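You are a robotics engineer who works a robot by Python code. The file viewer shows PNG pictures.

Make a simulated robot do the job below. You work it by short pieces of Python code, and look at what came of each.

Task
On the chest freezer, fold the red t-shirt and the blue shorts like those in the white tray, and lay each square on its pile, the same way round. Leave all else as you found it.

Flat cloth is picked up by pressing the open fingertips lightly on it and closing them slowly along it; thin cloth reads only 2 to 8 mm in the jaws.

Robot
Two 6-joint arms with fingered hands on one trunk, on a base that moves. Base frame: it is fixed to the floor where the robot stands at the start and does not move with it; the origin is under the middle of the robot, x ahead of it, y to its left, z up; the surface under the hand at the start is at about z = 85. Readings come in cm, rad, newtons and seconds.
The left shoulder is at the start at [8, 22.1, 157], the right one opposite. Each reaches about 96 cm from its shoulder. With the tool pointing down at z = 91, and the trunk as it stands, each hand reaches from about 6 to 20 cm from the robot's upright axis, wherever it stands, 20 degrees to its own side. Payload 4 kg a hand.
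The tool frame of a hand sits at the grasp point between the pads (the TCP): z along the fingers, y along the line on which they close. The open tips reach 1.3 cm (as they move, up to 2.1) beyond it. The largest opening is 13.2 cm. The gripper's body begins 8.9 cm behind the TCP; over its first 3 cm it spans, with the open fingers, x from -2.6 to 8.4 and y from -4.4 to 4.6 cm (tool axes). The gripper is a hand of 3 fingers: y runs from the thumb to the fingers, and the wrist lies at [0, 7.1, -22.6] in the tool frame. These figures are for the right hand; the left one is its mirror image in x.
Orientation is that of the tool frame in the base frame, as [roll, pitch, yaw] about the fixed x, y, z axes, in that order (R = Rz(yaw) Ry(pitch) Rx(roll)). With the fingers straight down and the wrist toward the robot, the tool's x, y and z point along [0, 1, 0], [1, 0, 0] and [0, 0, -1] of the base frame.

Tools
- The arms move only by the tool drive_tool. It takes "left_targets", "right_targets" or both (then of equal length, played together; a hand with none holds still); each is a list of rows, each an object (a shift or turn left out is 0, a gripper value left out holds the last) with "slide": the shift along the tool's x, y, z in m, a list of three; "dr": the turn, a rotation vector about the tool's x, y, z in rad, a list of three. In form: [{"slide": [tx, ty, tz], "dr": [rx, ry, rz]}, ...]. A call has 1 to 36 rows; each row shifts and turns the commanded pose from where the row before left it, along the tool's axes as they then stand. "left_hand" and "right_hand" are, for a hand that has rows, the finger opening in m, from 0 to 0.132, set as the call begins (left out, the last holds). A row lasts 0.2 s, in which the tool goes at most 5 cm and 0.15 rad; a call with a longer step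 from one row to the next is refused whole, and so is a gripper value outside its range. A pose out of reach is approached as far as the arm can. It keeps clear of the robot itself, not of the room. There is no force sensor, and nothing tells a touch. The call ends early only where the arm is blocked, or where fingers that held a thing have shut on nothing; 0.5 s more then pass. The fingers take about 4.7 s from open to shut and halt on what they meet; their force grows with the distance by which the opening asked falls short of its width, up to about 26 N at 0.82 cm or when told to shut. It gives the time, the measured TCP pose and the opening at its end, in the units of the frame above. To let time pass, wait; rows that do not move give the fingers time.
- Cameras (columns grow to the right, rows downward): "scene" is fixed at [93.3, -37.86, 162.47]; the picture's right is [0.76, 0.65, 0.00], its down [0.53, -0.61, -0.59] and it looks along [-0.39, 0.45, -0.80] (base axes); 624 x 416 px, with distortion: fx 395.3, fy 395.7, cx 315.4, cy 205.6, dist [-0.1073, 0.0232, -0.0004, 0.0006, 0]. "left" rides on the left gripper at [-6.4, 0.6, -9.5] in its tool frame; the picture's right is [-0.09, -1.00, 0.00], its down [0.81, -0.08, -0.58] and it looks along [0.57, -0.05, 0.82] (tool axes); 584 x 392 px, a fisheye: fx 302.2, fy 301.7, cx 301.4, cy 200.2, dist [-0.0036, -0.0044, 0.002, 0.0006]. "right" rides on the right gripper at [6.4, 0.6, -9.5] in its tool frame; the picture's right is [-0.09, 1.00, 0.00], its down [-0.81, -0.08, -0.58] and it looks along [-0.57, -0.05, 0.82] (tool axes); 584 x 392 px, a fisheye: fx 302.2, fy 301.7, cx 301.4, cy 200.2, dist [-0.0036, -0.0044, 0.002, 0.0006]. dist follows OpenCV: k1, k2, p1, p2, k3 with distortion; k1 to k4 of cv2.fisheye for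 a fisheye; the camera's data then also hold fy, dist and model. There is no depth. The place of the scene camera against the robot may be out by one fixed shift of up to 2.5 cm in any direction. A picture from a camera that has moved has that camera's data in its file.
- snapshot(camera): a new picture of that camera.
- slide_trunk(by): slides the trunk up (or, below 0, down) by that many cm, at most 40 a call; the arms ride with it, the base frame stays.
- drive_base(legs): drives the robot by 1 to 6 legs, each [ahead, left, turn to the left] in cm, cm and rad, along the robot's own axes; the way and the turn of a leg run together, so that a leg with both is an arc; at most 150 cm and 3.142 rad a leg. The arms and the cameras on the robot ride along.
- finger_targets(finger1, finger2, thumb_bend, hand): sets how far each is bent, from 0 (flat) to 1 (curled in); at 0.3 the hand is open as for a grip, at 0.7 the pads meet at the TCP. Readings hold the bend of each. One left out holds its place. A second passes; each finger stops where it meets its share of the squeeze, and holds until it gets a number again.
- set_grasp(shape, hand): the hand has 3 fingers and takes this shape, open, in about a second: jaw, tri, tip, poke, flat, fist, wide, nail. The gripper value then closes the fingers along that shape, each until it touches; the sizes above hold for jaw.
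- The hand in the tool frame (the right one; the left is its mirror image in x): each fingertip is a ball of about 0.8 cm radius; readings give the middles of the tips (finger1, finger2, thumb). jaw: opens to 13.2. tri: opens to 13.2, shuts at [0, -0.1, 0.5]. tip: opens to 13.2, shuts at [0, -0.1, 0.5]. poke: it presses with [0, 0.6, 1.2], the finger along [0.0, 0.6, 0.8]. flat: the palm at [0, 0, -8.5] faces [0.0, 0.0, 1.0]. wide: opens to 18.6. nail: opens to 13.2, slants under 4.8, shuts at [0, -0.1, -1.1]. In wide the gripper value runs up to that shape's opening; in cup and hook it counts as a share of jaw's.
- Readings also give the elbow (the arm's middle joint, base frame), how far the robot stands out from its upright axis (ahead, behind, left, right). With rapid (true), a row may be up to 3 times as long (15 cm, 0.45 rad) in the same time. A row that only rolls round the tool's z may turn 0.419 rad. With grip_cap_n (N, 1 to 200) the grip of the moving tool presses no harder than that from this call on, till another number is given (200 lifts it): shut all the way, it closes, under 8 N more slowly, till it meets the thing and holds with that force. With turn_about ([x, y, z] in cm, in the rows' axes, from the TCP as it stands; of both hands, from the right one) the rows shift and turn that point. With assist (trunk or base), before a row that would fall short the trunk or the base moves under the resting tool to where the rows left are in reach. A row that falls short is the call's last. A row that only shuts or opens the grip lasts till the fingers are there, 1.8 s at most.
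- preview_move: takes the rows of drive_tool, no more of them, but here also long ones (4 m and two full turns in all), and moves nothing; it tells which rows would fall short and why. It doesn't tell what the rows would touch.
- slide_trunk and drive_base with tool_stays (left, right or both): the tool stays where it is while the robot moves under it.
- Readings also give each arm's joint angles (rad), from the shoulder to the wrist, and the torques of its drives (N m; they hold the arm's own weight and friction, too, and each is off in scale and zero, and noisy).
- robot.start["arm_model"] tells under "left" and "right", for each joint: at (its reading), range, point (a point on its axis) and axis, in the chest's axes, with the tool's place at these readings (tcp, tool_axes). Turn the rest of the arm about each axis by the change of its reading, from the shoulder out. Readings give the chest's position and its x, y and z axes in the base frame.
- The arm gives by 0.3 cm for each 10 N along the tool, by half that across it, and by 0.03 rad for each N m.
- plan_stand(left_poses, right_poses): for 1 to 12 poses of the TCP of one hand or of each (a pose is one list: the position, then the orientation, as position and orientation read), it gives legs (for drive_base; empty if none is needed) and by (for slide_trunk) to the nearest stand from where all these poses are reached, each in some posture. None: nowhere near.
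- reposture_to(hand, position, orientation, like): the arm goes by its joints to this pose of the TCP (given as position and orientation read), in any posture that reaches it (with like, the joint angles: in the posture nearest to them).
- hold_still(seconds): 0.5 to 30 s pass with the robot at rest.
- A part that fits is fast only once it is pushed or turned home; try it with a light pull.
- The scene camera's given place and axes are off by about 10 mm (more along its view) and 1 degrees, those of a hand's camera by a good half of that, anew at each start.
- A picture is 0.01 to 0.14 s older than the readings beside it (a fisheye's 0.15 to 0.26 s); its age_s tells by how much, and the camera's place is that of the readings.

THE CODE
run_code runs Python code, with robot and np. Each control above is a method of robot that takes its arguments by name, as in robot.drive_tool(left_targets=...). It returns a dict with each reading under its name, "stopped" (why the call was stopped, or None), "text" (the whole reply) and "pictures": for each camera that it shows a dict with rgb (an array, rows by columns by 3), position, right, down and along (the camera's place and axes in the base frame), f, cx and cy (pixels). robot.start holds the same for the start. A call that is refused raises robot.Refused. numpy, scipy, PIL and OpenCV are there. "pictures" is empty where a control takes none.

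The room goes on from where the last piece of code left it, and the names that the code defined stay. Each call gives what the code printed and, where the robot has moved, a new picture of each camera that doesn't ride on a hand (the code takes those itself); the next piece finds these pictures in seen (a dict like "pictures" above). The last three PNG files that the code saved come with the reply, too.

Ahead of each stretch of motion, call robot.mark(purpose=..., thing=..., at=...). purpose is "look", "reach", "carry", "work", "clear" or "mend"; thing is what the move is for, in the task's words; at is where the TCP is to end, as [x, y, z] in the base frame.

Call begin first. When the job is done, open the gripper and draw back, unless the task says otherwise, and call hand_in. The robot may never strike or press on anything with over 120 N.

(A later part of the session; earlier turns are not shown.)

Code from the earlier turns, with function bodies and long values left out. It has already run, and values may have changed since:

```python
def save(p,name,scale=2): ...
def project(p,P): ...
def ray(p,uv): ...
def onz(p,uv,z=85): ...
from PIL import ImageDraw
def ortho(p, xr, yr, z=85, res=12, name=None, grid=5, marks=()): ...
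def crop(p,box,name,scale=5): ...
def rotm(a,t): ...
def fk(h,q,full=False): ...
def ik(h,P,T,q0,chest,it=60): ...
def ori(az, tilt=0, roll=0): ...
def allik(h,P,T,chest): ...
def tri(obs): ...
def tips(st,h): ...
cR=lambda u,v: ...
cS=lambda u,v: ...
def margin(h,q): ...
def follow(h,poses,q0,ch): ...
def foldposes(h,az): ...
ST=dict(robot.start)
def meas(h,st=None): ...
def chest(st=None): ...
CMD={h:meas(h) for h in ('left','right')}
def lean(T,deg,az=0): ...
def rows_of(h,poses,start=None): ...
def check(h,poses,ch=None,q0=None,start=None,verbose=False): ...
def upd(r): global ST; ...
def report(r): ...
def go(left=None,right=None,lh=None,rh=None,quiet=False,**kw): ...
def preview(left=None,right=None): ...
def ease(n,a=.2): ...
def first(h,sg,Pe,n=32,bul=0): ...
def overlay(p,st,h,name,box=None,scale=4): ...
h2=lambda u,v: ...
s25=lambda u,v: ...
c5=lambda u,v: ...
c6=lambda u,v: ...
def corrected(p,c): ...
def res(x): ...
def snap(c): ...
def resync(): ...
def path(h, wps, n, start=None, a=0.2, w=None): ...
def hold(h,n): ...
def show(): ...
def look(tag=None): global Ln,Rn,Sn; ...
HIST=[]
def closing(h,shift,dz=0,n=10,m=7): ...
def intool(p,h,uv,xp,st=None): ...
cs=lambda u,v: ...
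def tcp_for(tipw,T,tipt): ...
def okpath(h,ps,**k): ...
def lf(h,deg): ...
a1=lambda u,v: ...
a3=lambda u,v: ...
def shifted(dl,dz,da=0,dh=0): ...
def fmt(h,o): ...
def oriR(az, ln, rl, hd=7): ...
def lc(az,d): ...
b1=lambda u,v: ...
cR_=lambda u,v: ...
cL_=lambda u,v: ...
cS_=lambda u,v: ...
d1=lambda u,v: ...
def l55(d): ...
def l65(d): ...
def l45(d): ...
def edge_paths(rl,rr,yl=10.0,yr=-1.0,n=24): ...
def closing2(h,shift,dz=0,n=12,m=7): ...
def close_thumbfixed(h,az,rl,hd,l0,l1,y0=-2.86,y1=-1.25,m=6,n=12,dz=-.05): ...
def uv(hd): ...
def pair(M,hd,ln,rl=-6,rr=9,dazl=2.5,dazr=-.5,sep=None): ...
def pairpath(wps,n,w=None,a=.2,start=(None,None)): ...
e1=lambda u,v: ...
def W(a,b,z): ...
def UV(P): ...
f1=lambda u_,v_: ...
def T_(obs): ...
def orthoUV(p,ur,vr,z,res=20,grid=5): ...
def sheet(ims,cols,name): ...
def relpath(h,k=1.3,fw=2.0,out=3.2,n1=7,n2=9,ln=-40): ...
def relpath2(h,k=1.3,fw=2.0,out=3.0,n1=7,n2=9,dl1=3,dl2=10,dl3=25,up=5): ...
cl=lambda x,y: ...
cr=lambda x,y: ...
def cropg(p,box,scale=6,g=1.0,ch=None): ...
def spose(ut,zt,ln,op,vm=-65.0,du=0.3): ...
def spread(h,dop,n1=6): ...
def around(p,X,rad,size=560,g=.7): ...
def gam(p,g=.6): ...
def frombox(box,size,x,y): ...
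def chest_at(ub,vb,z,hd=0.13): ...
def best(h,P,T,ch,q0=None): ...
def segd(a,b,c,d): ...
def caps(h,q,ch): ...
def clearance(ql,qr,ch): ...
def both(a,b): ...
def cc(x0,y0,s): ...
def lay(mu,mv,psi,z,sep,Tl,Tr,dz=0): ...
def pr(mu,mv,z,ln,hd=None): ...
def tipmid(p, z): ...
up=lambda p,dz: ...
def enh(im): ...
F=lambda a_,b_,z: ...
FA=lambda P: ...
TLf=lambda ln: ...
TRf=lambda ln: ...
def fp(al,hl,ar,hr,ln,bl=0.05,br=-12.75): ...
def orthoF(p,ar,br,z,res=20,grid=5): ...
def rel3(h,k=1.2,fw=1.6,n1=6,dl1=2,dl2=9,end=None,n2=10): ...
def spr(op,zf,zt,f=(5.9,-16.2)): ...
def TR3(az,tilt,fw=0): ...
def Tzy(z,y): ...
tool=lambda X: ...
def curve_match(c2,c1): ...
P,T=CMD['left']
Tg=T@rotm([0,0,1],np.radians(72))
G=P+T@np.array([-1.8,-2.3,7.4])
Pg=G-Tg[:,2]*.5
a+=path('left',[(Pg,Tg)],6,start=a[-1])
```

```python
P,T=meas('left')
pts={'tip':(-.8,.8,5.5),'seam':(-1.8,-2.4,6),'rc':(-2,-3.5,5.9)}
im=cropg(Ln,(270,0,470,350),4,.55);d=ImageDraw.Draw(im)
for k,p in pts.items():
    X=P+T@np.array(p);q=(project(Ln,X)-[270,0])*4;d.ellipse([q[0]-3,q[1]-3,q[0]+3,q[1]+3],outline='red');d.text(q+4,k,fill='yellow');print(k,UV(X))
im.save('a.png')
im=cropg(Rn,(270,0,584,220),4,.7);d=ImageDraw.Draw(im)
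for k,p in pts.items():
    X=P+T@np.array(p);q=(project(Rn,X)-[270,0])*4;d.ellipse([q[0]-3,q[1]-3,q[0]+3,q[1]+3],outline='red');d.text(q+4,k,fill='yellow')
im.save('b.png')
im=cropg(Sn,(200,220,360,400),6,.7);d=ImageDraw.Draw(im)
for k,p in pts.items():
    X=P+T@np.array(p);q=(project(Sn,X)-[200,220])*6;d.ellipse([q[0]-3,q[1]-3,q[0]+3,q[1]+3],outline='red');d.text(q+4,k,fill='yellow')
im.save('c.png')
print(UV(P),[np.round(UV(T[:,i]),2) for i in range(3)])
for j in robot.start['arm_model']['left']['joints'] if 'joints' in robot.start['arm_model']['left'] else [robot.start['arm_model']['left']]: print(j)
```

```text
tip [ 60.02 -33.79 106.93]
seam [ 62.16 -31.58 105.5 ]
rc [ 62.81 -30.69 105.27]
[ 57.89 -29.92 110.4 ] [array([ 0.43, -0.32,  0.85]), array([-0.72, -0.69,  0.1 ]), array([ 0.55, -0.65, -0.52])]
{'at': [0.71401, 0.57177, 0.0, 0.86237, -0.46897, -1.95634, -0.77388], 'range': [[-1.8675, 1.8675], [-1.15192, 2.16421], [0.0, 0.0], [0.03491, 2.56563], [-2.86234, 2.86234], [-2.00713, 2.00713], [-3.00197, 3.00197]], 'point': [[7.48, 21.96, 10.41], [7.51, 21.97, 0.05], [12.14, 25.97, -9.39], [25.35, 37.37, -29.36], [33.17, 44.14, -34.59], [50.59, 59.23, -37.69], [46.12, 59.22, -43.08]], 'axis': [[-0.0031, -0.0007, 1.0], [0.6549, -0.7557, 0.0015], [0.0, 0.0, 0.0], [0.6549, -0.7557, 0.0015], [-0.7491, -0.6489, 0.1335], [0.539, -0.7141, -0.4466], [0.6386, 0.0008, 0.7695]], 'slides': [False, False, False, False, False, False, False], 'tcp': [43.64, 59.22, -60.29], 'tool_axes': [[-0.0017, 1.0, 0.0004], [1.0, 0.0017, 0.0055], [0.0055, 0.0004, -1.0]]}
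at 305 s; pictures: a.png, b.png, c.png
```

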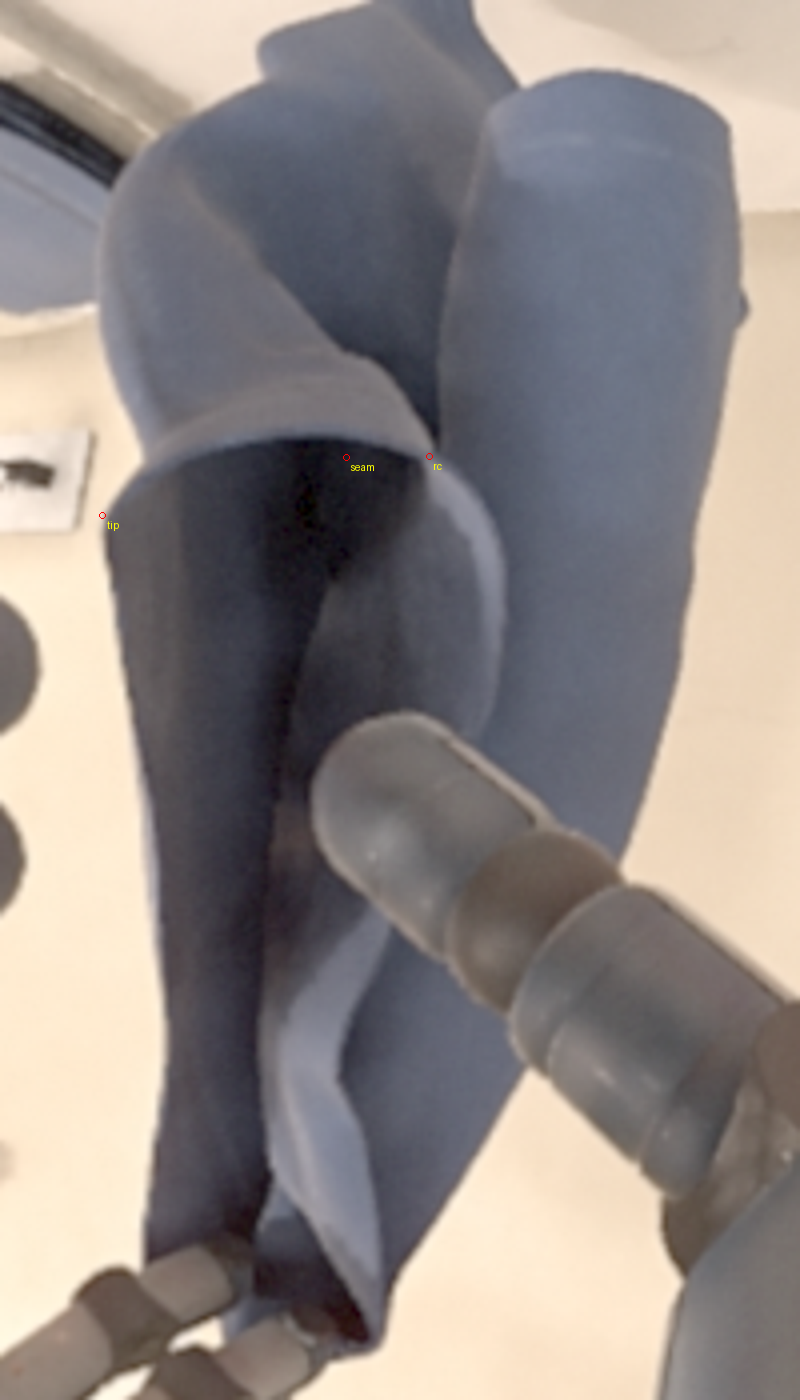

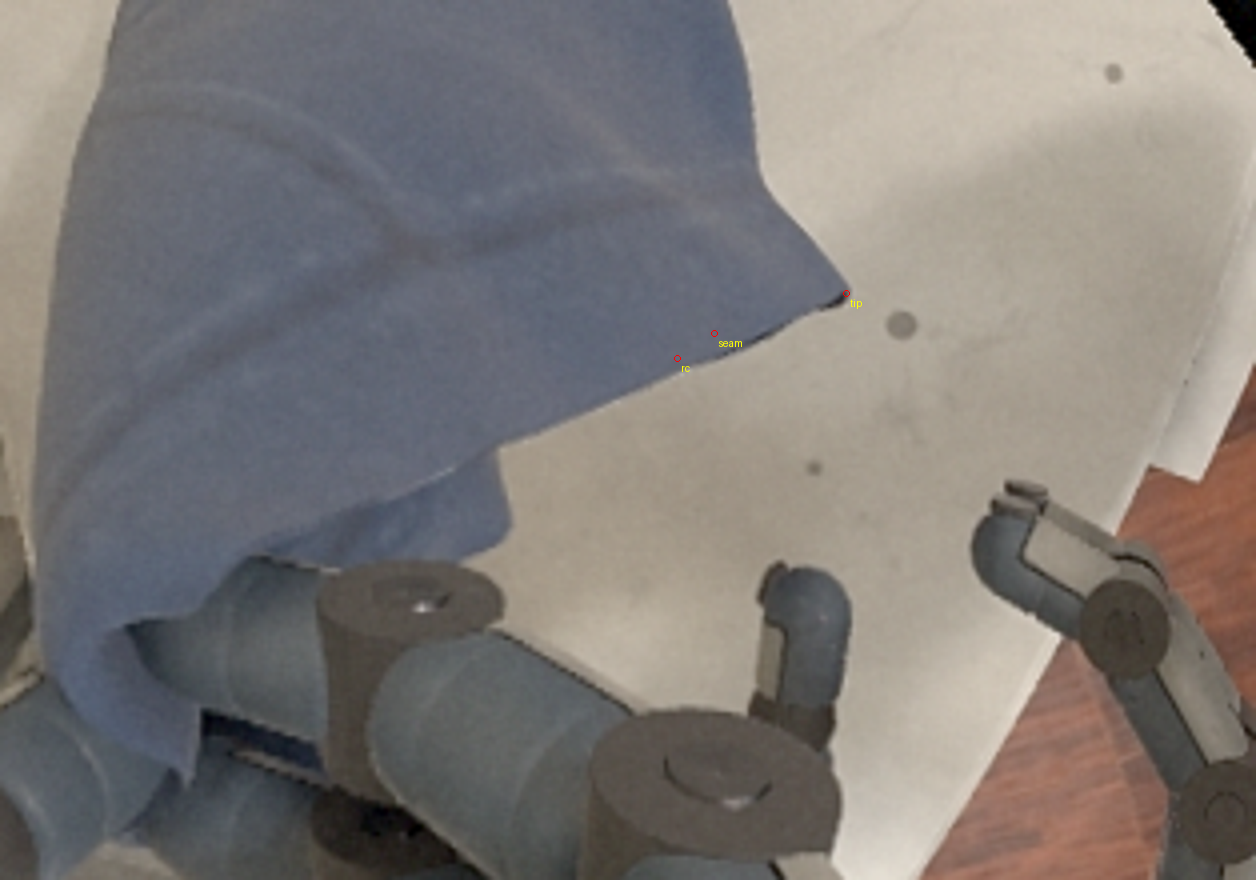

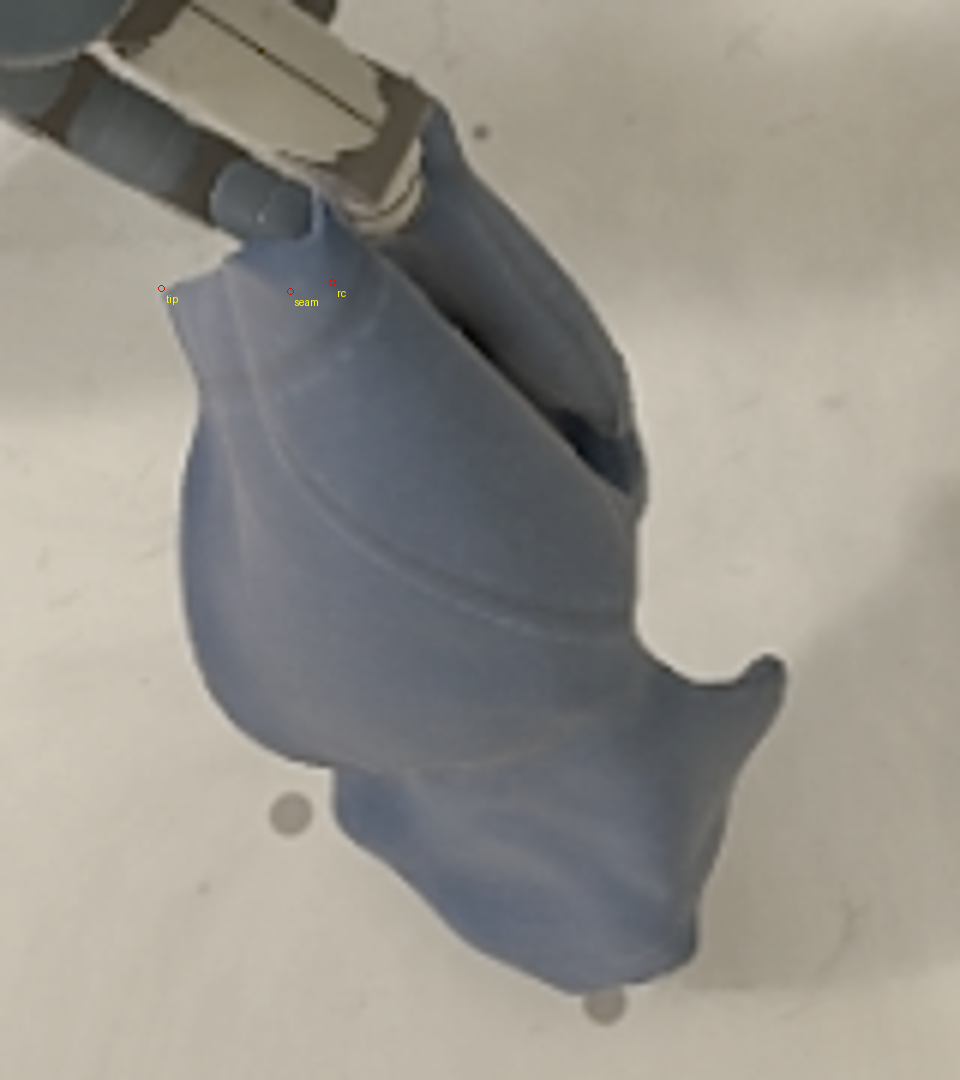

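```python
P,T=meas('left')
S=P+T@np.array([-1.75,-2.2,5.9]); inward=T@np.array([-.1,.1,1.]);inward/=np.linalg.norm(inward)
for r_ in (45,55,65,75):
    for s_ in (-15,-25,-35,-45):
      for p_ in (-15,0,15):
        T1=T@rotm([0,0,1],np.radians(r_))@rotm([0,1,0],np.radians(s_))@rotm([1,0,0],np.radians(p_))
        G=tcp_for(S+inward*1.6,T1,[0,0,.45])
        ps=path('left',[(G-T1[:,2]*4.5,T1),(G,T1)],24)
        o=follow('left',ps,ST['left_joint angles'],chest())
        e=max(x[1] for x in o)
        if e<3e-3: print(r_,s_,p_,'z',np.round(UV(T1[:,2]),2),'y',np.round(UV(T1[:,1]),2),np.round(o[-1][0],2),margin('left',o[-1][0]),min(clearance(x[0],ST['right_joint angles'],chest()) for x in o))
```

```text
45 -15 -15 z [ 0.36 -0.49 -0.79] y [-0.93 -0.14 -0.33] [-0.29 -0.17  0.    2.03  0.03 -0.69 -2.58] (np.float64(0.2853729963644489), 3) (np.float64(6.7), 'knuckles', 'tips')
45 -15 0 z [ 0.59 -0.44 -0.68] y [-0.81 -0.26 -0.53] [-0.41 -0.27  0.    2.   -0.63 -0.42 -1.97] (np.float64(0.31124985442833353), 3) (np.float64(8.1), 'knuckles', 'tips')
45 -15 15 z [ 0.78 -0.36 -0.52] y [-0.63 -0.37 -0.68] [-0.55 -0.31  0.    1.89 -1.63 -0.52 -0.99] (np.float64(0.4212621982044369), 3) (np.float64(9.5), 'knuckles', 'tips')
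45 -25 -15 z [ 0.36 -0.34 -0.87] y [-0.93 -0.18 -0.31] [-0.4  -0.12  0.    2.04 -0.28 -0.86 -2.39] (np.float64(0.2723070119949629), 3) (np.float64(4.7), 'body', 'knuckles')
45 -25 0 z [ 0.59 -0.29 -0.76] y [-0.81 -0.26 -0.53] [-0.52 -0.23  0.    2.02 -0.81 -0.66 -1.91] (np.float64(0.2988528469241962), 3) (np.float64(6.8), 'body', 'knuckles')
45 -25 15 z [ 0.78 -0.21 -0.59] y [-0.63 -0.33 -0.71] [-0.65 -0.27  0.    1.91 -1.48 -0.71 -1.28] (np.float64(0.4105151102143192), 3) (np.float64(8.5), 'knuckles', 'tips')
45 -35 -15 z [ 0.34 -0.19 -0.92] y [-0.93 -0.22 -0.3 ] [-0.5  -0.06  0.    2.02 -0.5  -1.05 -2.3 ] (np.float64(0.29862934404894004), 3) (np.float64(2.2), 'body', 'knuckles')
45 -35 0 z [ 0.57 -0.12 -0.81] y [-0.81 -0.26 -0.53] [-0.62 -0.16  0.    1.99 -0.93 -0.89 -1.94] (np.float64(0.32388717299540115), 3) (np.float64(4.5), 'fore', 'fore')
45 -35 15 z [ 0.76 -0.05 -0.65] y [-0.63 -0.29 -0.72] [-0.73 -0.2   0.    1.88 -1.43 -0.89 -1.49] (np.float64(0.4323140116008244), 3) (np.float64(5.1), 'fore', 'fore')
45 -45 -15 z [ 0.31 -0.02 -0.95] y [-0.92 -0.27 -0.29] [-0.59  0.02  0.    1.95 -0.68 -1.23 -2.26] (np.float64(0.3628536577682002), 3) (np.float64(-0.4), 'fore', 'fore')
45 -45 0 z [ 0.54  0.05 -0.84] y [-0.81 -0.26 -0.53] [-0.7  -0.07  0.    1.93 -1.03 -1.09 -1.99] (np.float64(0.38504255943487453), 3) (np.float64(0.0), 'fore', 'fore')
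45 -45 15 z [ 0.73  0.11 -0.68] y [-0.64 -0.24 -0.73] [-0.79 -0.12  0.    1.83 -1.43 -1.06 -1.65] (np.float64(0.48581157119826046), 3) (np.float64(1.1), 'fore', 'fore')
55 -15 -15 z [ 0.4  -0.45 -0.79] y [-0.9  -0.02 -0.44] [-0.3  -0.19  0.    2.03  0.09 -0.6  -2.78] (np.float64(0.226126401844005), 6) (np.float64(6.0), 'knuckles', 'tips')
55 -15 0 z [ 0.62 -0.43 -0.65] y [-0.76 -0.14 -0.64] [-0.4  -0.29  0.    1.98 -0.64 -0.26 -2.07] (np.float64(0.33467524812951543), 3) (np.float64(7.8), 'knuckles', 'tips')
55 -15 15 z [ 0.8  -0.38 -0.47] y [-0.57 -0.24 -0.78] [-0.51 -0.33  0.    1.85 -2.05 -0.42 -0.68] (np.float64(0.46559637713171576), 3) (np.float64(9.5), 'knuckles', 'tips')
55 -25 -15 z [ 0.43 -0.3  -0.85] y [-0.9  -0.06 -0.43] [-0.43 -0.16  0.    2.05 -0.32 -0.74 -2.49] (np.float64(0.2704161170398245), 3) (np.float64(4.7), 'body', 'knuckles')
55 -25 0 z [ 0.65 -0.27 -0.71] y [-0.76 -0.14 -0.64] [-0.52 -0.26  0.    2.   -0.94 -0.51 -1.9 ] (np.float64(0.32043637706675154), 3) (np.float64(7.0), 'knuckles', 'tips')
55 -25 15 z [ 0.82 -0.23 -0.53] y [-0.57 -0.2  -0.8 ] [-0.62 -0.29  0.    1.86 -1.77 -0.59 -1.1 ] (np.float64(0.45323523223158735), 3) (np.float64(8.8), 'knuckles', 'tips')
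55 -35 -15 z [ 0.43 -0.13 -0.89] y [-0.9  -0.11 -0.42] [-0.54 -0.11  0.    2.02 -0.59 -0.92 -2.34] (np.float64(0.29489504926247223), 3) (np.float64(2.7), 'body', 'knuckles')
55 -35 0 z [ 0.65 -0.1  -0.75] y [-0.76 -0.14 -0.64] [-0.64 -0.2   0.    1.97 -1.08 -0.75 -1.91] (np.float64(0.3436096267433415), 3) (np.float64(5.7), 'knuckles', 'knuckles')
55 -35 15 z [ 0.82 -0.06 -0.56] y [-0.57 -0.16 -0.81] [-0.72 -0.24  0.    1.84 -1.66 -0.78 -1.36] (np.float64(0.47342985653734204), 3) (np.float64(7.4), 'fore', 'fore')
55 -45 -15 z [ 0.41  0.03 -0.91] y [-0.9  -0.15 -0.41] [-0.63 -0.03  0.    1.96 -0.79 -1.1  -2.28] (np.float64(0.35755098370815896), 3) (np.float64(-0.2), 'fore', 'fore')
55 -45 0 z [ 0.63  0.07 -0.77] y [-0.76 -0.14 -0.64] [-0.73 -0.13  0.    1.91 -1.18 -0.96 -1.95] (np.float64(0.40302931259155983), 3) (np.float64(1.3), 'fore', 'fore')
55 -45 15 z [ 0.81  0.1  -0.58] y [-0.57 -0.11 -0.81] [-0.8  -0.17  0.    1.79 -1.63 -0.95 -1.54] (np.float64(0.5254664159604983), 3) (np.float64(3.6), 'fore', 'fore')
65 -15 0 z [ 0.66 -0.43 -0.62] y [-0.69 -0.   -0.72] [-0.37 -0.31  0.    1.95 -0.47 -0.1  -2.37] (np.float64(0.36213347553216013), 3) (np.float64(7.7), 'knuckles', 'tips')
65 -15 15 z [ 0.81 -0.41 -0.41] y [-0.5  -0.11 -0.86] [-0.45 -0.33  0.    1.8  -2.62 -0.39 -0.23] (np.float64(0.24726375620723573), 4) (np.float64(9.7), 'knuckles', 'tips')
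65 -25 -15 z [ 0.5  -0.26 -0.83] y [-0.85  0.06 -0.53] [-0.45 -0.2   0.    2.04 -0.34 -0.6  -2.61] (np.float64(0.27532093627056353), 3) (np.float64(4.8), 'knuckles', 'tips')
65 -25 0 z [ 0.7  -0.27 -0.66] y [-0.69 -0.   -0.72] [-0.51 -0.29  0.    1.97 -1.13 -0.35 -1.83] (np.float64(0.34847289384177715), 3) (np.float64(7.2), 'knuckles', 'knuckles')
65 -25 15 z [ 0.85 -0.26 -0.45] y [-0.48 -0.07 -0.87] [-0.58 -0.31  0.    1.81 -2.16 -0.51 -0.82] (np.float64(0.5017519761123117), 3) (np.float64(9.2), 'knuckles', 'tips')
65 -35 -15 z [ 0.52 -0.09 -0.85] y [-0.85  0.02 -0.52] [-0.57 -0.15  0.    2.02 -0.68 -0.78 -2.38] (np.float64(0.30031211925905854), 3) (np.float64(3.6), 'body', 'knuckles')
65 -35 0 z [ 0.72 -0.09 -0.69] y [-0.69 -0.   -0.72] [-0.64 -0.24  0.    1.94 -1.27 -0.6  -1.82] (np.float64(0.3720707896480324), 3) (np.float64(6.0), 'knuckles', 'knuckles')
65 -35 15 z [ 0.88 -0.09 -0.48] y [-0.48 -0.03 -0.88] [-0.69 -0.27  0.    1.79 -1.95 -0.69 -1.17] (np.float64(0.5223562440641312), 3) (np.float64(8.2), 'knuckles', 'knuckles')
65 -45 -15 z [ 0.52  0.08 -0.85] y [-0.85 -0.02 -0.52] [-0.67 -0.09  0.    1.95 -0.91 -0.97 -2.27] (np.float64(0.3633770037795305), 3) (np.float64(0.6), 'fore', 'fore')
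65 -45 0 z [ 0.72  0.08 -0.69] y [-0.69 -0.   -0.72] [-0.74 -0.17  0.    1.88 -1.36 -0.83 -1.87] (np.float64(0.431707913680369), 3) (np.float64(3.3), 'fore', 'fore')
65 -45 15 z [ 0.88  0.08 -0.48] y [-0.48  0.02 -0.88] [-0.78 -0.21  0.    1.74 -1.87 -0.87 -1.4 ] (np.float64(0.5747793666670924), 3) (np.float64(5.8), 'fore', 'fore')
75 -25 -15 z [ 0.57 -0.23 -0.79] y [-0.77  0.19 -0.61] [-0.45 -0.23  0.    2.03 -0.32 -0.47 -2.75] (np.float64(0.25287855023324823), 6) (np.float64(5.2), 'knuckles', 'knuckles')
75 -25 0 z [ 0.75 -0.27 -0.61] y [-0.6   0.13 -0.79] [-0.49 -0.31  0.    1.93 -1.53 -0.2  -1.55] (np.float64(0.3819628024640349), 3) (np.float64(7.5), 'knuckles', 'knuckles')
75 -25 15 z [ 0.88 -0.29 -0.38] y [-0.38  0.05 -0.92] [-0.51 -0.32  0.    1.76 -2.64 -0.5  -0.45] (np.float64(0.22305566963840961), 4) (np.float64(9.7), 'knuckles', 'tips')
75 -35 -15 z [ 0.6  -0.06 -0.79] y [-0.78  0.15 -0.61] [-0.59 -0.2   0.    2.   -0.79 -0.63 -2.4 ] (np.float64(0.31467939646685394), 3) (np.float64(4.5), 'knuckles', 'knuckles')
75 -35 0 z [ 0.79 -0.1  -0.61] y [-0.6   0.13 -0.79] [-0.63 -0.28  0.    1.91 -1.54 -0.47 -1.66] (np.float64(0.4083042920937221), 3) (np.float64(6.6), 'knuckles', 'knuckles')
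75 -35 15 z [ 0.91 -0.13 -0.38] y [-0.37  0.1  -0.92] [-0.64 -0.29  0.    1.74 -2.31 -0.64 -0.92] (np.float64(0.5528258399000081), 4) (np.float64(8.7), 'knuckles', 'knuckles')
75 -45 -15 z [ 0.62  0.1  -0.78] y [-0.78  0.11 -0.61] [-0.7  -0.14  0.    1.94 -1.06 -0.83 -2.24] (np.float64(0.38012048200319093), 3) (np.float64(1.9), 'fore', 'fore')
75 -45 0 z [ 0.8   0.07 -0.59] y [-0.6   0.13 -0.79] [-0.74 -0.22  0.    1.85 -1.58 -0.72 -1.74] (np.float64(0.4701336056845966), 3) (np.float64(5.4), 'fore', 'fore')
75 -45 15 z [ 0.93  0.04 -0.37] y [-0.37  0.14 -0.92] [-0.75 -0.24  0.    1.68 -2.15 -0.81 -1.21] (np.float64(0.6323973582305598), 3) (np.float64(7.7), 'fore', 'fore')
at 305 s; pictures: none, as the robot has not moved
```

```python
P,T=meas('left')
T1=T@rotm([0,0,1],np.radians(66))@rotm([0,1,0],np.radians(-28))
S=P+T@np.array([-1.75,-2.2,5.9]); inward=T@np.array([-.1,.1,1.]);inward/=np.linalg.norm(inward)
G=tcp_for(S+inward*1.6,T1,[0,0,.45]);print(UV(G))
ad=(inward+T1[:,2])/np.linalg.norm(inward+T1[:,2])
pre=G-ad*4.6
ps=path('left',[(pre,T1)],13)
if okpath('left',ps):
    robot.mark(purpose='mend',thing='blue shorts',at=list(map(float,G)))
    go(left=ps);robot.hold_still(seconds=.5);look();show()
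    im=cropg(Ln,(200,0,470,350),4,.55);d=ImageDraw.Draw(im)
    for k,p in pts.items():
        X=P+T@np.array(p);q=(project(Ln,X)-[200,0])*4;d.ellipse([q[0]-3,q[1]-3,q[0]+3,q[1]+3],outline='red');d.text(q+4,k,fill='yellow')
    im.save('a.png')
    Pl0,Tl0=P,T
```

```text
[ 62.36 -32.66 104.96]
left n 13 maxerr 0.000 margin 0.05 j4 row0 step 0.3cm 0.119rad dq 0.08 qend [-0.54 -0.37  0.    2.12 -1.06 -0.43 -1.96]
t 308.5 stopped None
  left [ 63.31 -22.21 108.03] err [ 0.11 -0.06  0.06] rot 0.004 open 2.81
  right [ 72.02 -24.58 121.1 ] err [ 0.03 -0.12  0.1 ] rot 0.001 open 0.0
left [[-1.18, 2.14, 0.55], [1.21, 2.27, 0.51], [-0.02, -2.34, 0.33]] [0.62, 0.61, 0.62] [0.62, 2.12, -0.94, 9.31, -0.45, 0.48, -0.05] tipz [105.94 106.2  109.52]
right [[1.25, 0.65, 0.49], [-1.21, 0.34, 0.59], [0.03, -0.84, 0.41]] [0.71, 0.71, 0.7] [0.16, 11.61, -1.04, 7.72, -0.01, 1.06, 0.13] tipz [120.08 120.76 121.06]
at 309 s; pictures: scene, left.png, right.png, a.png
```

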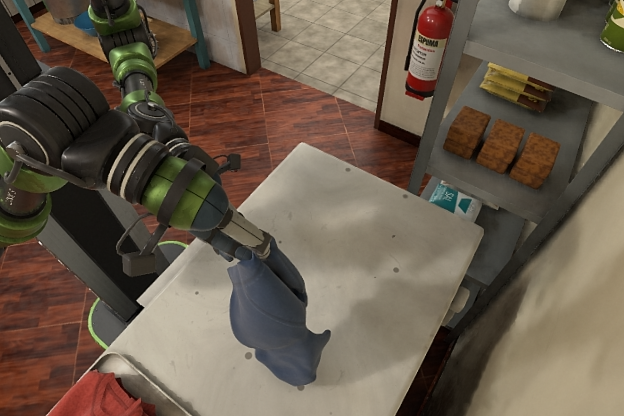

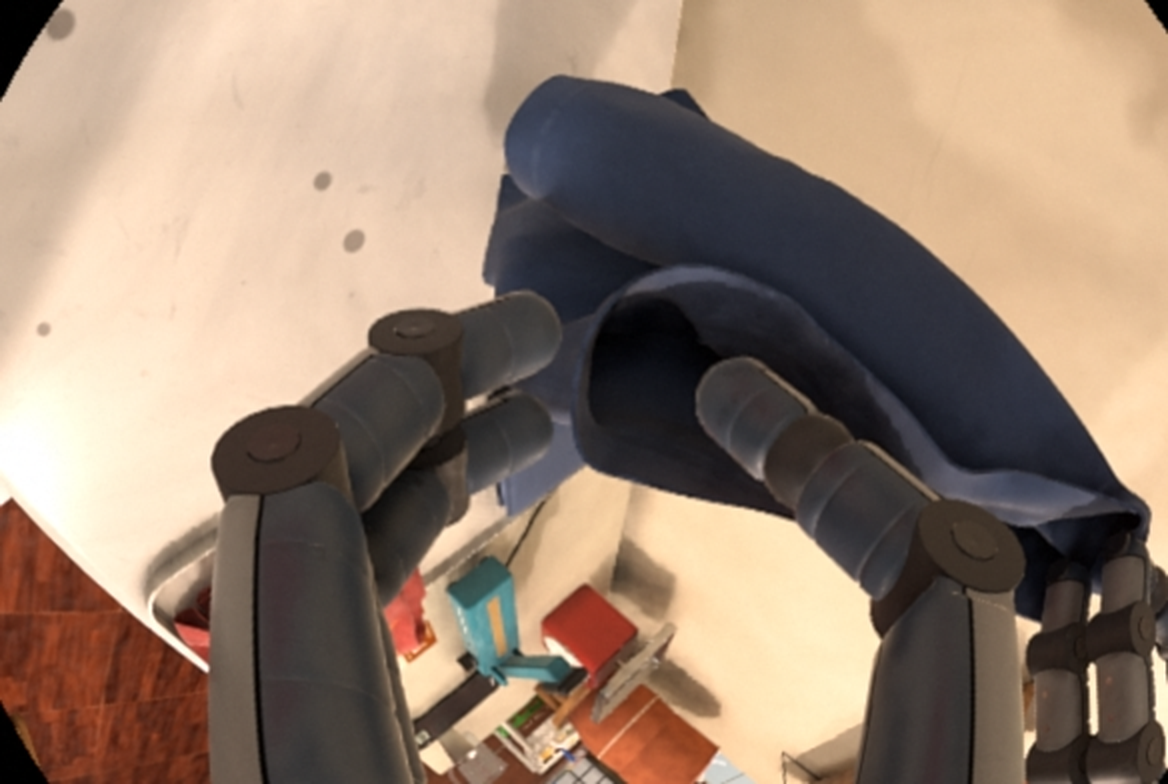

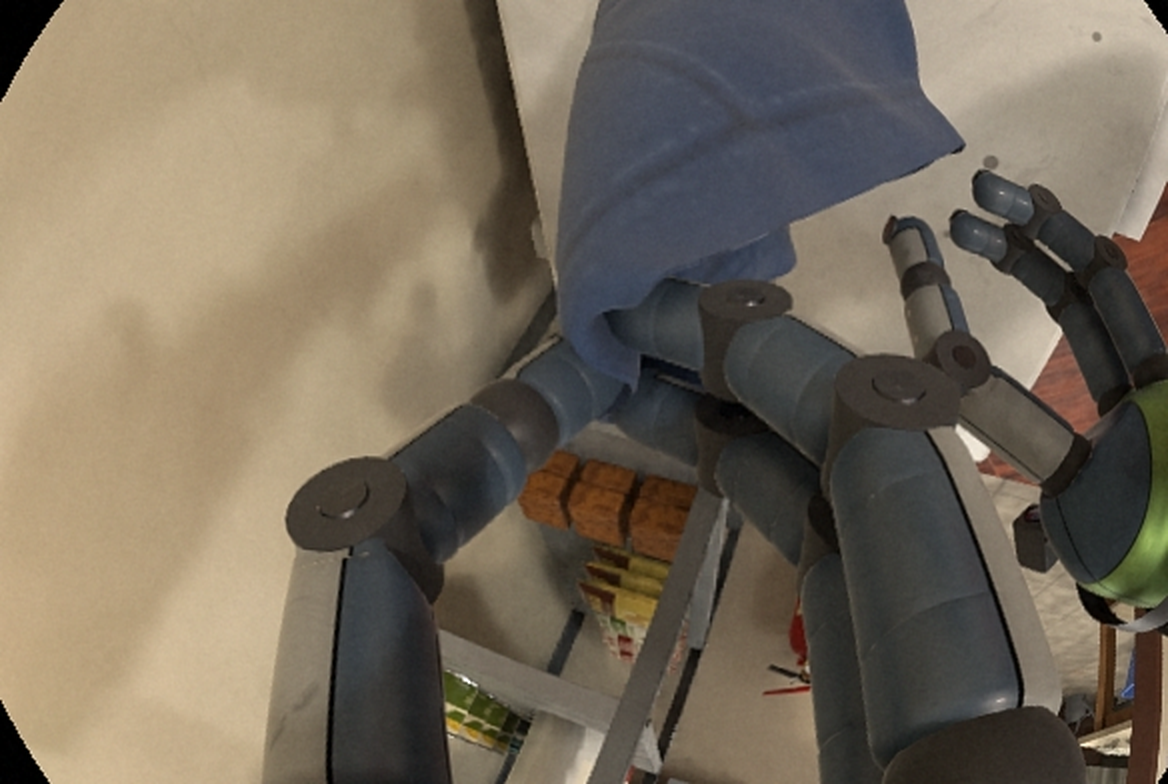

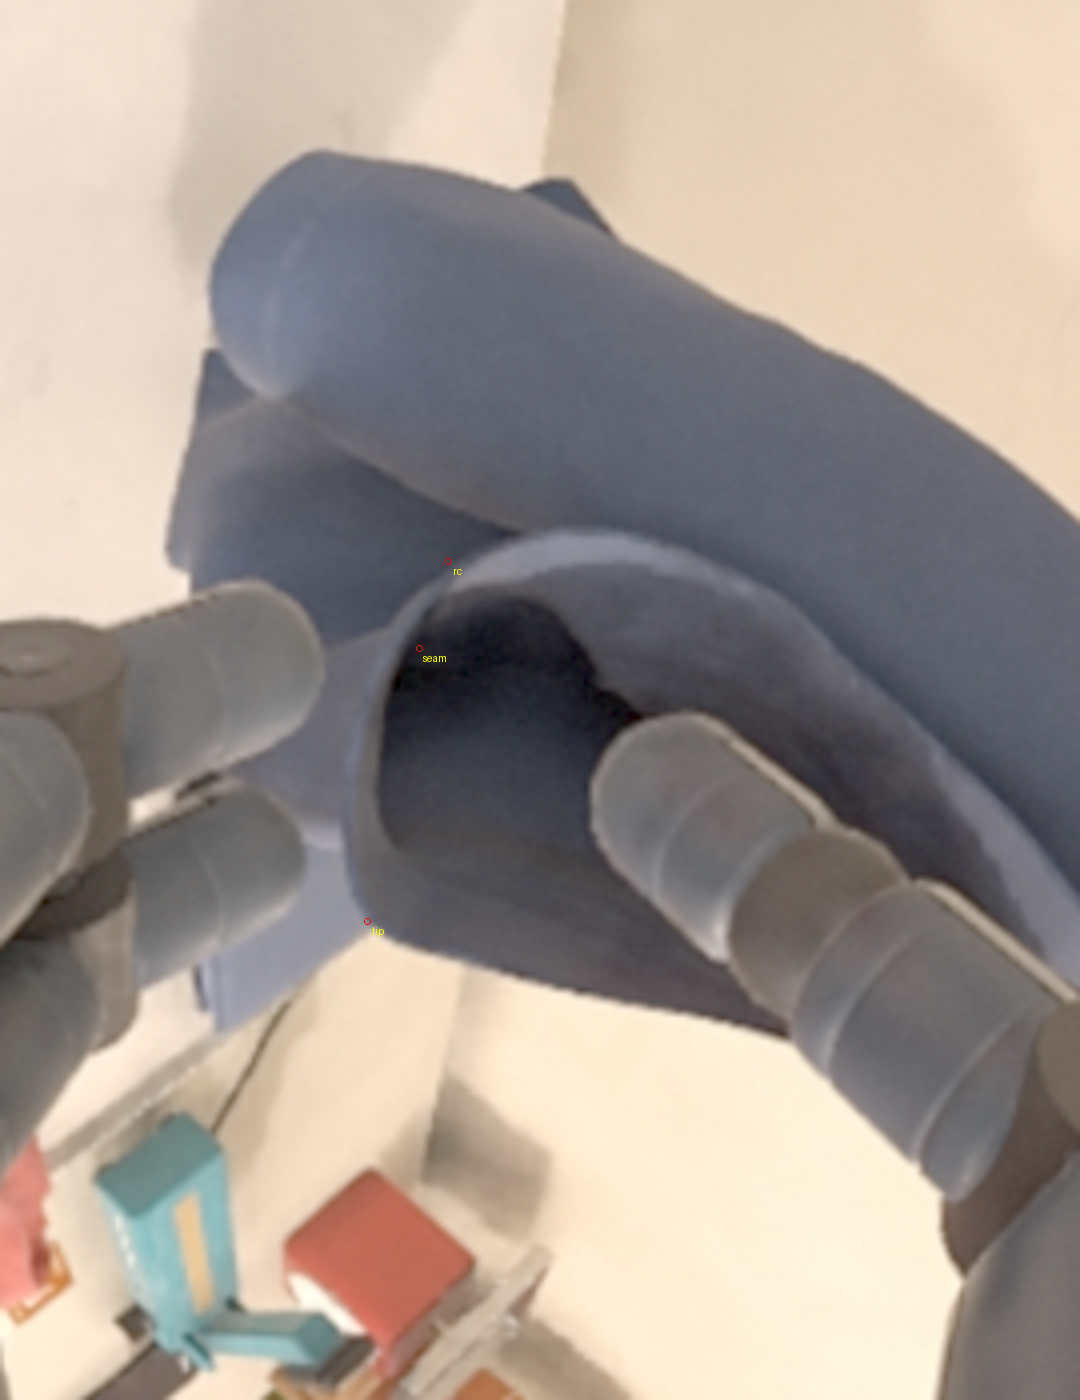

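```python
La=HIST[-2][1];Lb=HIST[-1][1]
ra=np.array([(105,520),(125,485),(150,465),(200,448),(250,440),(300,436),(350,438),(400,447),(430,458),(470,490),(497,535),(505,600),(497,690)])/4+[270,0]
rb=np.array([(370,930),(352,880),(350,800),(365,730),(385,660),(415,605),(450,575),(500,548),(560,530),(640,535),(720,565),(800,612),(880,690)])/4+[200,0]
from scipy.interpolate import interp1d
fb=interp1d(np.linspace(0,1,len(rb)),rb,axis=0,kind='quadratic')(np.linspace(0,1,200))
P,T=meas('left')
for q in ra:
    res=[]
    for b in fb:
        X,e=tri([(La,q),(Lb,b)]);res.append((np.linalg.norm(project(La,X)-q),X,b))
    e,X,b=min([r for r in res if 0<((r[1]-P)@T)[2]<8],key=lambda r:r[0])
    print(np.round((q-[270,0])*4),np.round((b-[200,0])*4),round(e,1),np.round((X-P)@T,2),np.round((X-G)@T,2))
```

```text
[105. 520.] [366. 924.] 0.1 [2.74 0.6  1.39] [ 1.57  0.18 -2.99]
[125. 485.] [353. 886.] 0.1 [2.74 0.76 2.08] [ 1.57  0.35 -2.29]
[150. 465.] [349. 851.] 0.0 [2.53 0.84 2.52] [ 1.36  0.42 -1.86]
[200. 448.] [350. 796.] 0.2 [1.88 0.88 2.8 ] [ 0.72  0.46 -1.58]
[250. 440.] [362. 741.] 0.1 [1.29 0.78 3.12] [ 0.12  0.37 -1.26]
[300. 436.] [375. 690.] 0.2 [0.67 0.67 3.33] [-0.5   0.26 -1.05]
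[350. 438.] [394. 639.] 0.1 [0.05 0.5  3.52] [-1.12  0.08 -0.85]
[400. 447.] [431. 589.] 0.0 [-0.41  0.09  4.06] [-1.58 -0.33 -0.32]
[430. 458.] [480. 557.] 0.0 [-0.38 -0.61  5.25] [-1.55 -1.02  0.88]
[470. 490.] [561. 530.] 0.6 [-0.33 -1.9   6.84] [-1.49 -2.32  2.47]
[497. 535.] [561. 530.] 1.4 [-1.43 -1.38  4.07] [-2.6  -1.79 -0.31]
[505. 600.] [510. 544.] 0.0 [-2.58 -0.29  0.38] [-3.74 -0.7  -4.  ]
[497. 690.] [740. 575.] 0.0 [-1.24 -3.56  3.52] [-2.41 -3.98 -0.85]
at 309 s; pictures: none, as the robot has not moved
```

```python
P,T=CMD['left']
G=P+T@np.array([.65,.5,4.95])
ps=path('left',[(G,T)],7)
if okpath('left',ps):
    robot.mark(purpose='mend',thing='blue shorts',at=list(map(float,G)))
    go(left=ps);look();L1=Ln;cropg(Ln,(200,50,470,350),4,.55).save('a.png')
    go(left=[(G,T)]*8,lh=0,grip_cap_n=10);show();look()
    cropg(Ln,(200,50,470,350),4,.55).save('b.png')
```

```text
left n 7 maxerr 0.000 margin 0.21 j4 row0 step 0.9cm 0.000rad dq 0.03 qend [-0.53 -0.28  0.    1.94 -1.23 -0.39 -1.78]
t 310.8 stopped None
  left [ 66.62 -23.46 104.45] err [ 0.13 -0.05  0.05] rot 0.004 open 2.81
  right [ 72.04 -24.59 121.1 ] err [ 0.05 -0.13  0.1 ] rot 0.001 open 0.0
t 315.6 stopped None
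  left [ 66.6  -23.45 104.45] err [ 0.11 -0.04  0.05] rot 0.004 open 0.0
  right [ 72.03 -24.58 121.1 ] err [ 0.04 -0.12  0.1 ] rot 0.001 open 0.0
left [[-1.1, 0.58, 0.6], [1.2, 0.65, 0.66], [-0.02, -0.52, 0.62]] [0.71, 0.7, 0.7] [0.01, 4.21, -0.36, 9.38, -0.39, 0.27, -0.1] tipz [103.47 103.7  104.41]
right [[1.25, 0.65, 0.49], [-1.21, 0.34, 0.59], [0.03, -0.84, 0.41]] [0.71, 0.71, 0.7] [0.52, 10.86, -1.22, 7.18, -0.07, 0.99, 0.24] tipz [120.08 120.76 121.06]
at 316 s; pictures: scene, left.png, right.png, b.png
```

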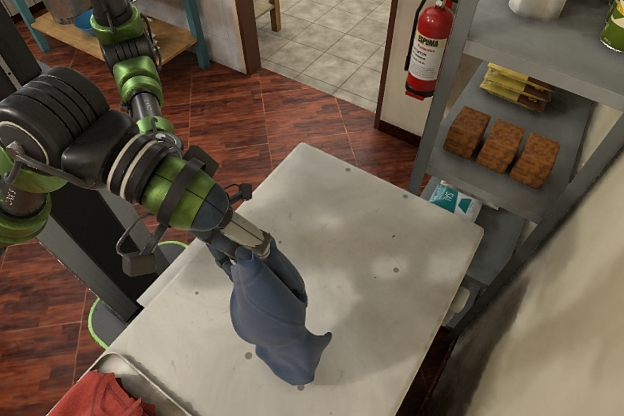

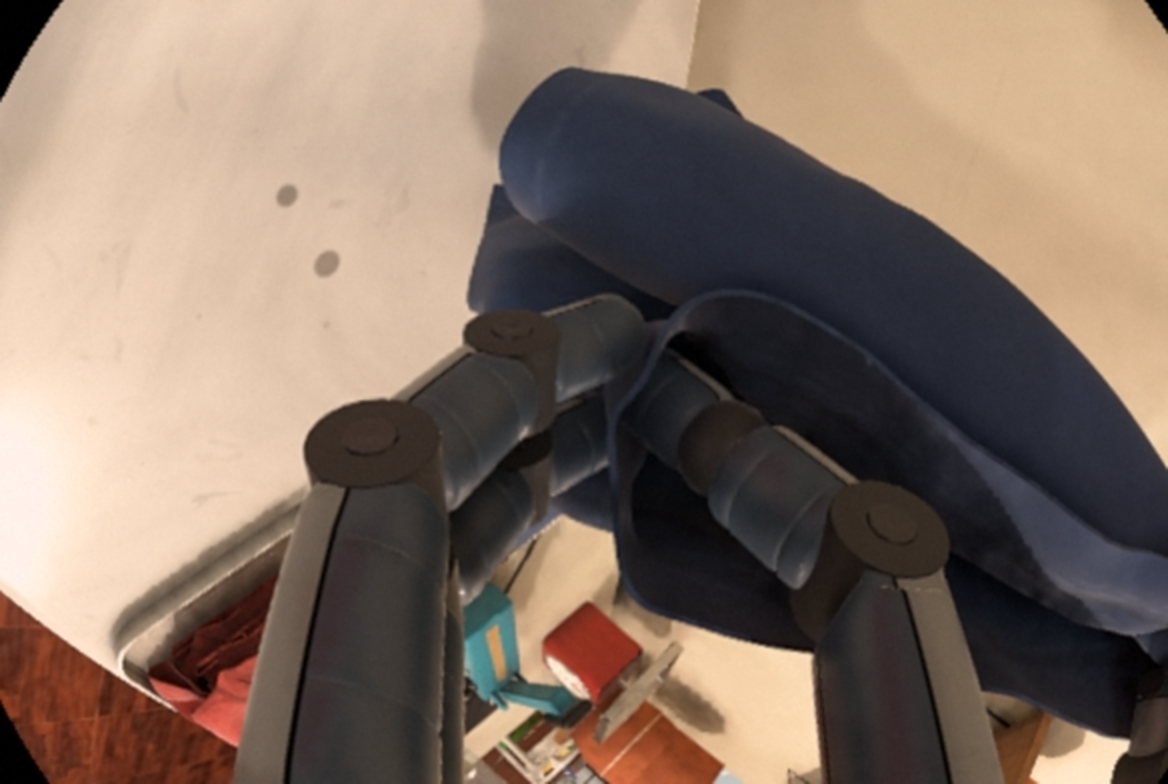

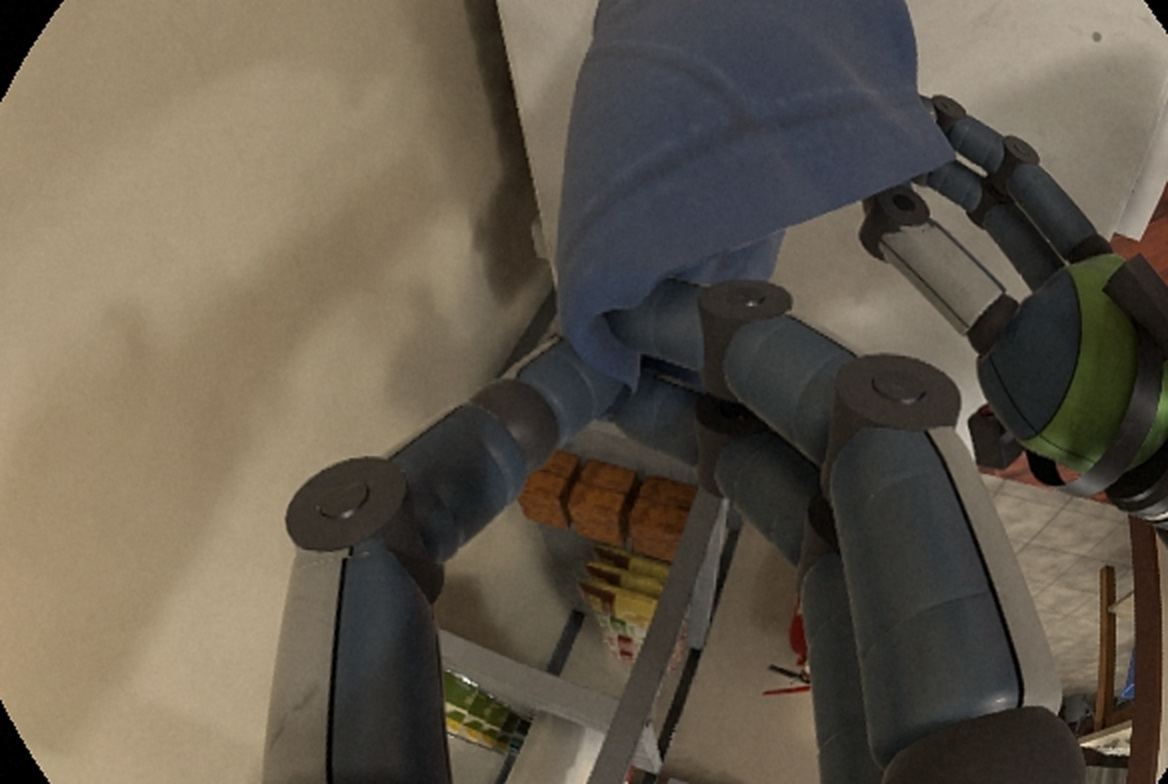

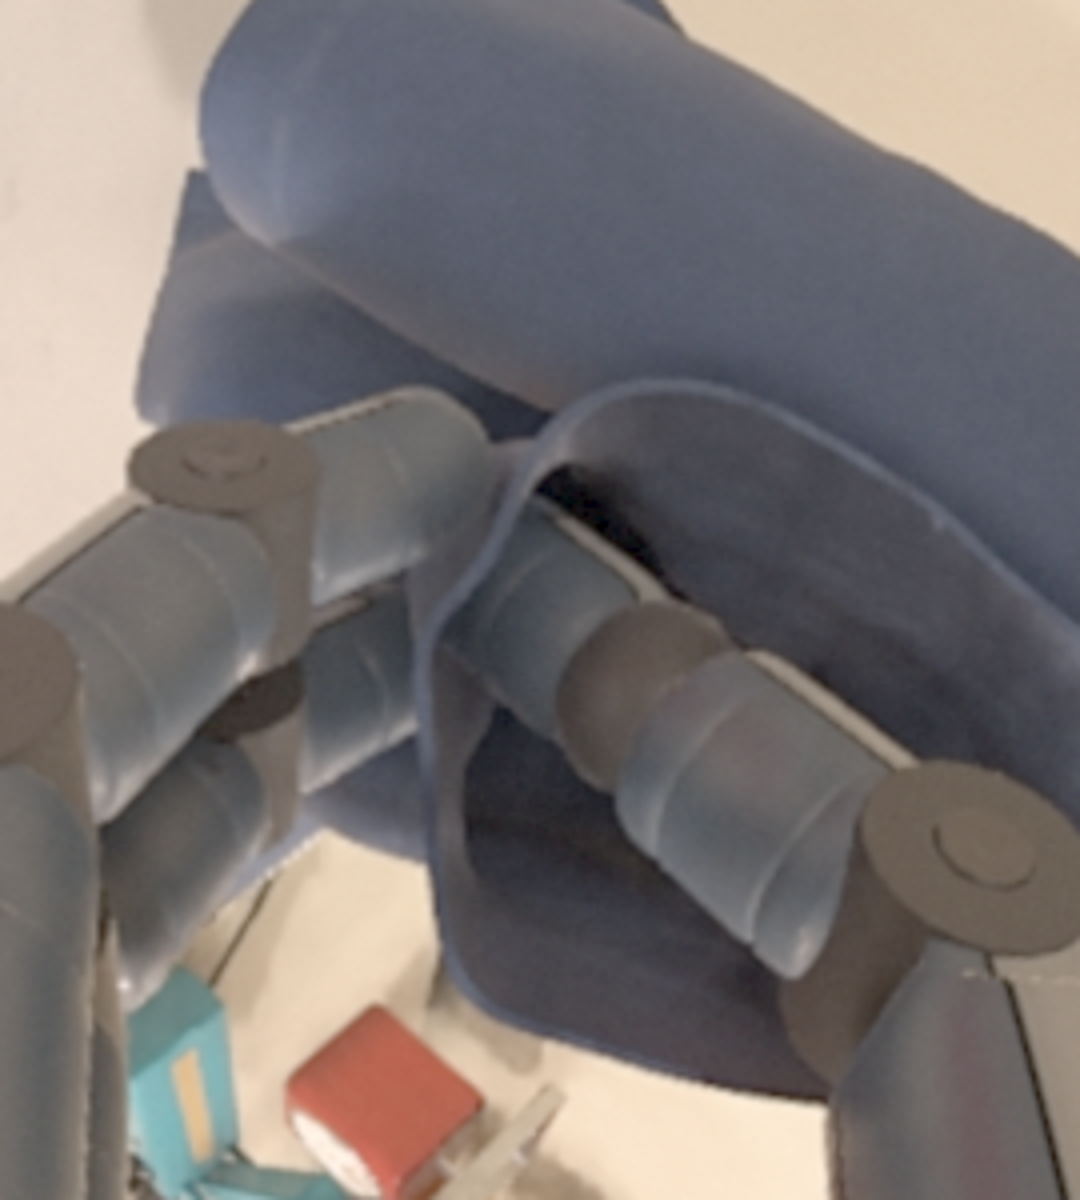

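```python
def test(L,R,ch=None,ql=None,qr=None,pr_=True):
    ch=ch or chest()
    a=best('left',*L,ch,ql);b=best('right',*R,ch,qr)
    c=clearance(a[0],b[0],ch)
    ok=a[1]<3e-3 and b[1]<3e-3
    if pr_: print('  ',ok,'L e%.3f m%.2f j%d'%(a[1],a[2][0],a[2][1]+1),'R e%.3f m%.2f j%d'%(b[1],b[2][0],b[2][1]+1),c)
    return ok,min(a[2][0],b[2][0]),c[0]
qr0=[-.1,.2,0,1.9,.5,-1.5,-1.]
for (mu,mv,z,psi) in [(58,-22,115,0),(58,-30,115,0),(58,-22,115,-15),(58,-30,115,-15),(58,-32,100,0),(58,-40,88,0),(58,-40,88,-15),(60,-18,100,0),(60,-12,88,0)]:
    print(mu,mv,z,psi);res=[]
    e=np.array([np.cos(np.radians(psi)),np.sin(np.radians(psi))])*9.1
    for azl in (180,195):
      for ll in (10,25):
        for rll in (-30,-15,0,15):
          for azr in (100,115):
            for lr in (10,25):
              for rlr in (0,15,30):
                L=(W(mu-e[0],mv-e[1],z),oriR(azl,ll,rll,7.8));R=(W(mu+e[0],mv+e[1],z),oriR(azr,lr,rlr,7.8))
                key=('l',azl,ll,rll);key2=('r',azr,lr,rlr)
                res.append((key,key2,L,R))
    cache={}
    out=[]
    for k1,k2,L,R in res:
        if k1 not in cache: cache[k1]=best('left',*L,chest())
        if k2 not in cache: cache[k2]=best('right',*R,chest(),qr0)
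        a,b=cache[k1],cache[k2]
        if a[1]<3e-3 and b[1]<3e-3:
            c=clearance(a[0],b[0],chest())[0]
            out.append((round(min(c/30,a[2][0],b[2][0]),2),k1[1:],k2[1:],c,round(a[2][0],2),round(b[2][0],2)))
    out.sort(reverse=True);print(len(out));[print('   ',o) for o in out[:4]]
```

```text
58 -22 115 0
15
    (np.float64(-0.17), (195, 10, 15), (115, 25, 30), np.float64(-3.0), np.float64(-0.17), np.float64(0.16))
    (np.float64(-0.17), (195, 10, 15), (115, 10, 30), np.float64(0.1), np.float64(-0.17), np.float64(0.05))
    (np.float64(-0.17), (195, 10, 15), (100, 25, 30), np.float64(-2.3), np.float64(-0.17), np.float64(0.03))
    (np.float64(-0.21), (195, 25, 15), (115, 25, 30), np.float64(-0.6), np.float64(-0.21), np.float64(0.16))
58 -30 115 0
70
    (np.float64(-0.06), (195, 10, 15), (115, 10, 30), np.float64(-1.8), np.float64(-0.03), np.float64(0.02))
    (np.float64(-0.07), (195, 25, 15), (115, 10, 30), np.float64(0.1), np.float64(-0.07), np.float64(0.02))
    (np.float64(-0.07), (195, 25, 15), (100, 25, 30), np.float64(-1.7), np.float64(-0.07), np.float64(0.01))
    (np.float64(-0.07), (180, 10, 15), (115, 10, 30), np.float64(-1.4), np.float64(-0.07), np.float64(0.02))
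58 -22 115 -15
10
    (np.float64(-0.2), (195, 10, 15), (115, 25, 30), np.float64(-0.1), np.float64(-0.2), np.float64(0.15))
    (np.float64(-0.2), (195, 10, 15), (115, 25, 15), np.float64(-3.5), np.float64(-0.2), np.float64(0.08))
    (np.float64(-0.2), (195, 10, 15), (115, 10, 30), np.float64(3.2), np.float64(-0.2), np.float64(0.03))
    (np.float64(-0.2), (195, 10, 15), (100, 25, 30), np.float64(0.8), np.float64(-0.2), np.float64(0.01))
58 -30 115 -15
55
    (np.float64(-0.07), (195, 10, 15), (115, 25, 30), np.float64(-1.3), np.float64(-0.07), np.float64(0.16))
    (np.float64(-0.07), (195, 10, 15), (115, 10, 30), np.float64(1.5), np.float64(-0.07), np.float64(0.02))
    (np.float64(-0.07), (195, 10, 15), (100, 25, 30), np.float64(-0.4), np.float64(-0.07), np.float64(0.01))
    (np.float64(-0.11), (195, 25, 15), (115, 25, 30), np.float64(1.1), np.float64(-0.11), np.float64(0.16))
58 -32 100 0
192
    (np.float64(0.18), (180, 25, -30), (115, 25, 30), np.float64(6.0), np.float64(0.18), np.float64(0.54))
    (np.float64(0.18), (180, 25, -30), (115, 10, 30), np.float64(8.1), np.float64(0.18), np.float64(0.4))
    (np.float64(0.18), (180, 25, -30), (115, 10, 15), np.float64(6.8), np.float64(0.18), np.float64(0.29))
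    (np.float64(0.18), (180, 25, -30), (100, 10, 30), np.float64(7.1), np.float64(0.18), np.float64(0.25))
58 -40 88 0
192
    (np.float64(0.3), (195, 25, -30), (115, 10, 30), np.float64(8.9), np.float64(0.66), np.float64(0.75))
    (np.float64(0.27), (180, 25, -30), (115, 10, 30), np.float64(8.1), np.float64(0.67), np.float64(0.75))
    (np.float64(0.26), (195, 25, -30), (100, 10, 30), np.float64(7.8), np.float64(0.66), np.float64(0.6))
    (np.float64(0.25), (195, 25, -15), (115, 10, 30), np.float64(7.5), np.float64(0.67), np.float64(0.75))
58 -40 88 -15
192
    (np.float64(0.38), (195, 25, -30), (115, 10, 30), np.float64(11.4), np.float64(0.63), np.float64(0.76))
    (np.float64(0.37), (195, 25, -30), (100, 10, 30), np.float64(11.0), np.float64(0.63), np.float64(0.6))
    (np.float64(0.36), (180, 25, -30), (115, 10, 30), np.float64(10.9), np.float64(0.64), np.float64(0.76))
    (np.float64(0.35), (195, 25, -30), (115, 10, 15), np.float64(10.4), np.float64(0.63), np.float64(0.64))
60 -18 100 0
99
    (np.float64(0.15), (195, 25, 15), (115, 10, 30), np.float64(5.1), np.float64(0.15), np.float64(0.47))
    (np.float64(0.15), (195, 25, 15), (100, 10, 30), np.float64(4.5), np.float64(0.15), np.float64(0.35))
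    (np.float64(0.14), (195, 25, 15), (115, 10, 15), np.float64(4.3), np.float64(0.15), np.float64(0.36))
    (np.float64(0.14), (195, 25, 15), (115, 10, 0), np.float64(4.3), np.float64(0.15), np.float64(0.21))
60 -12 88 0
0
at 316 s; pictures: none, as the robot has not moved
```

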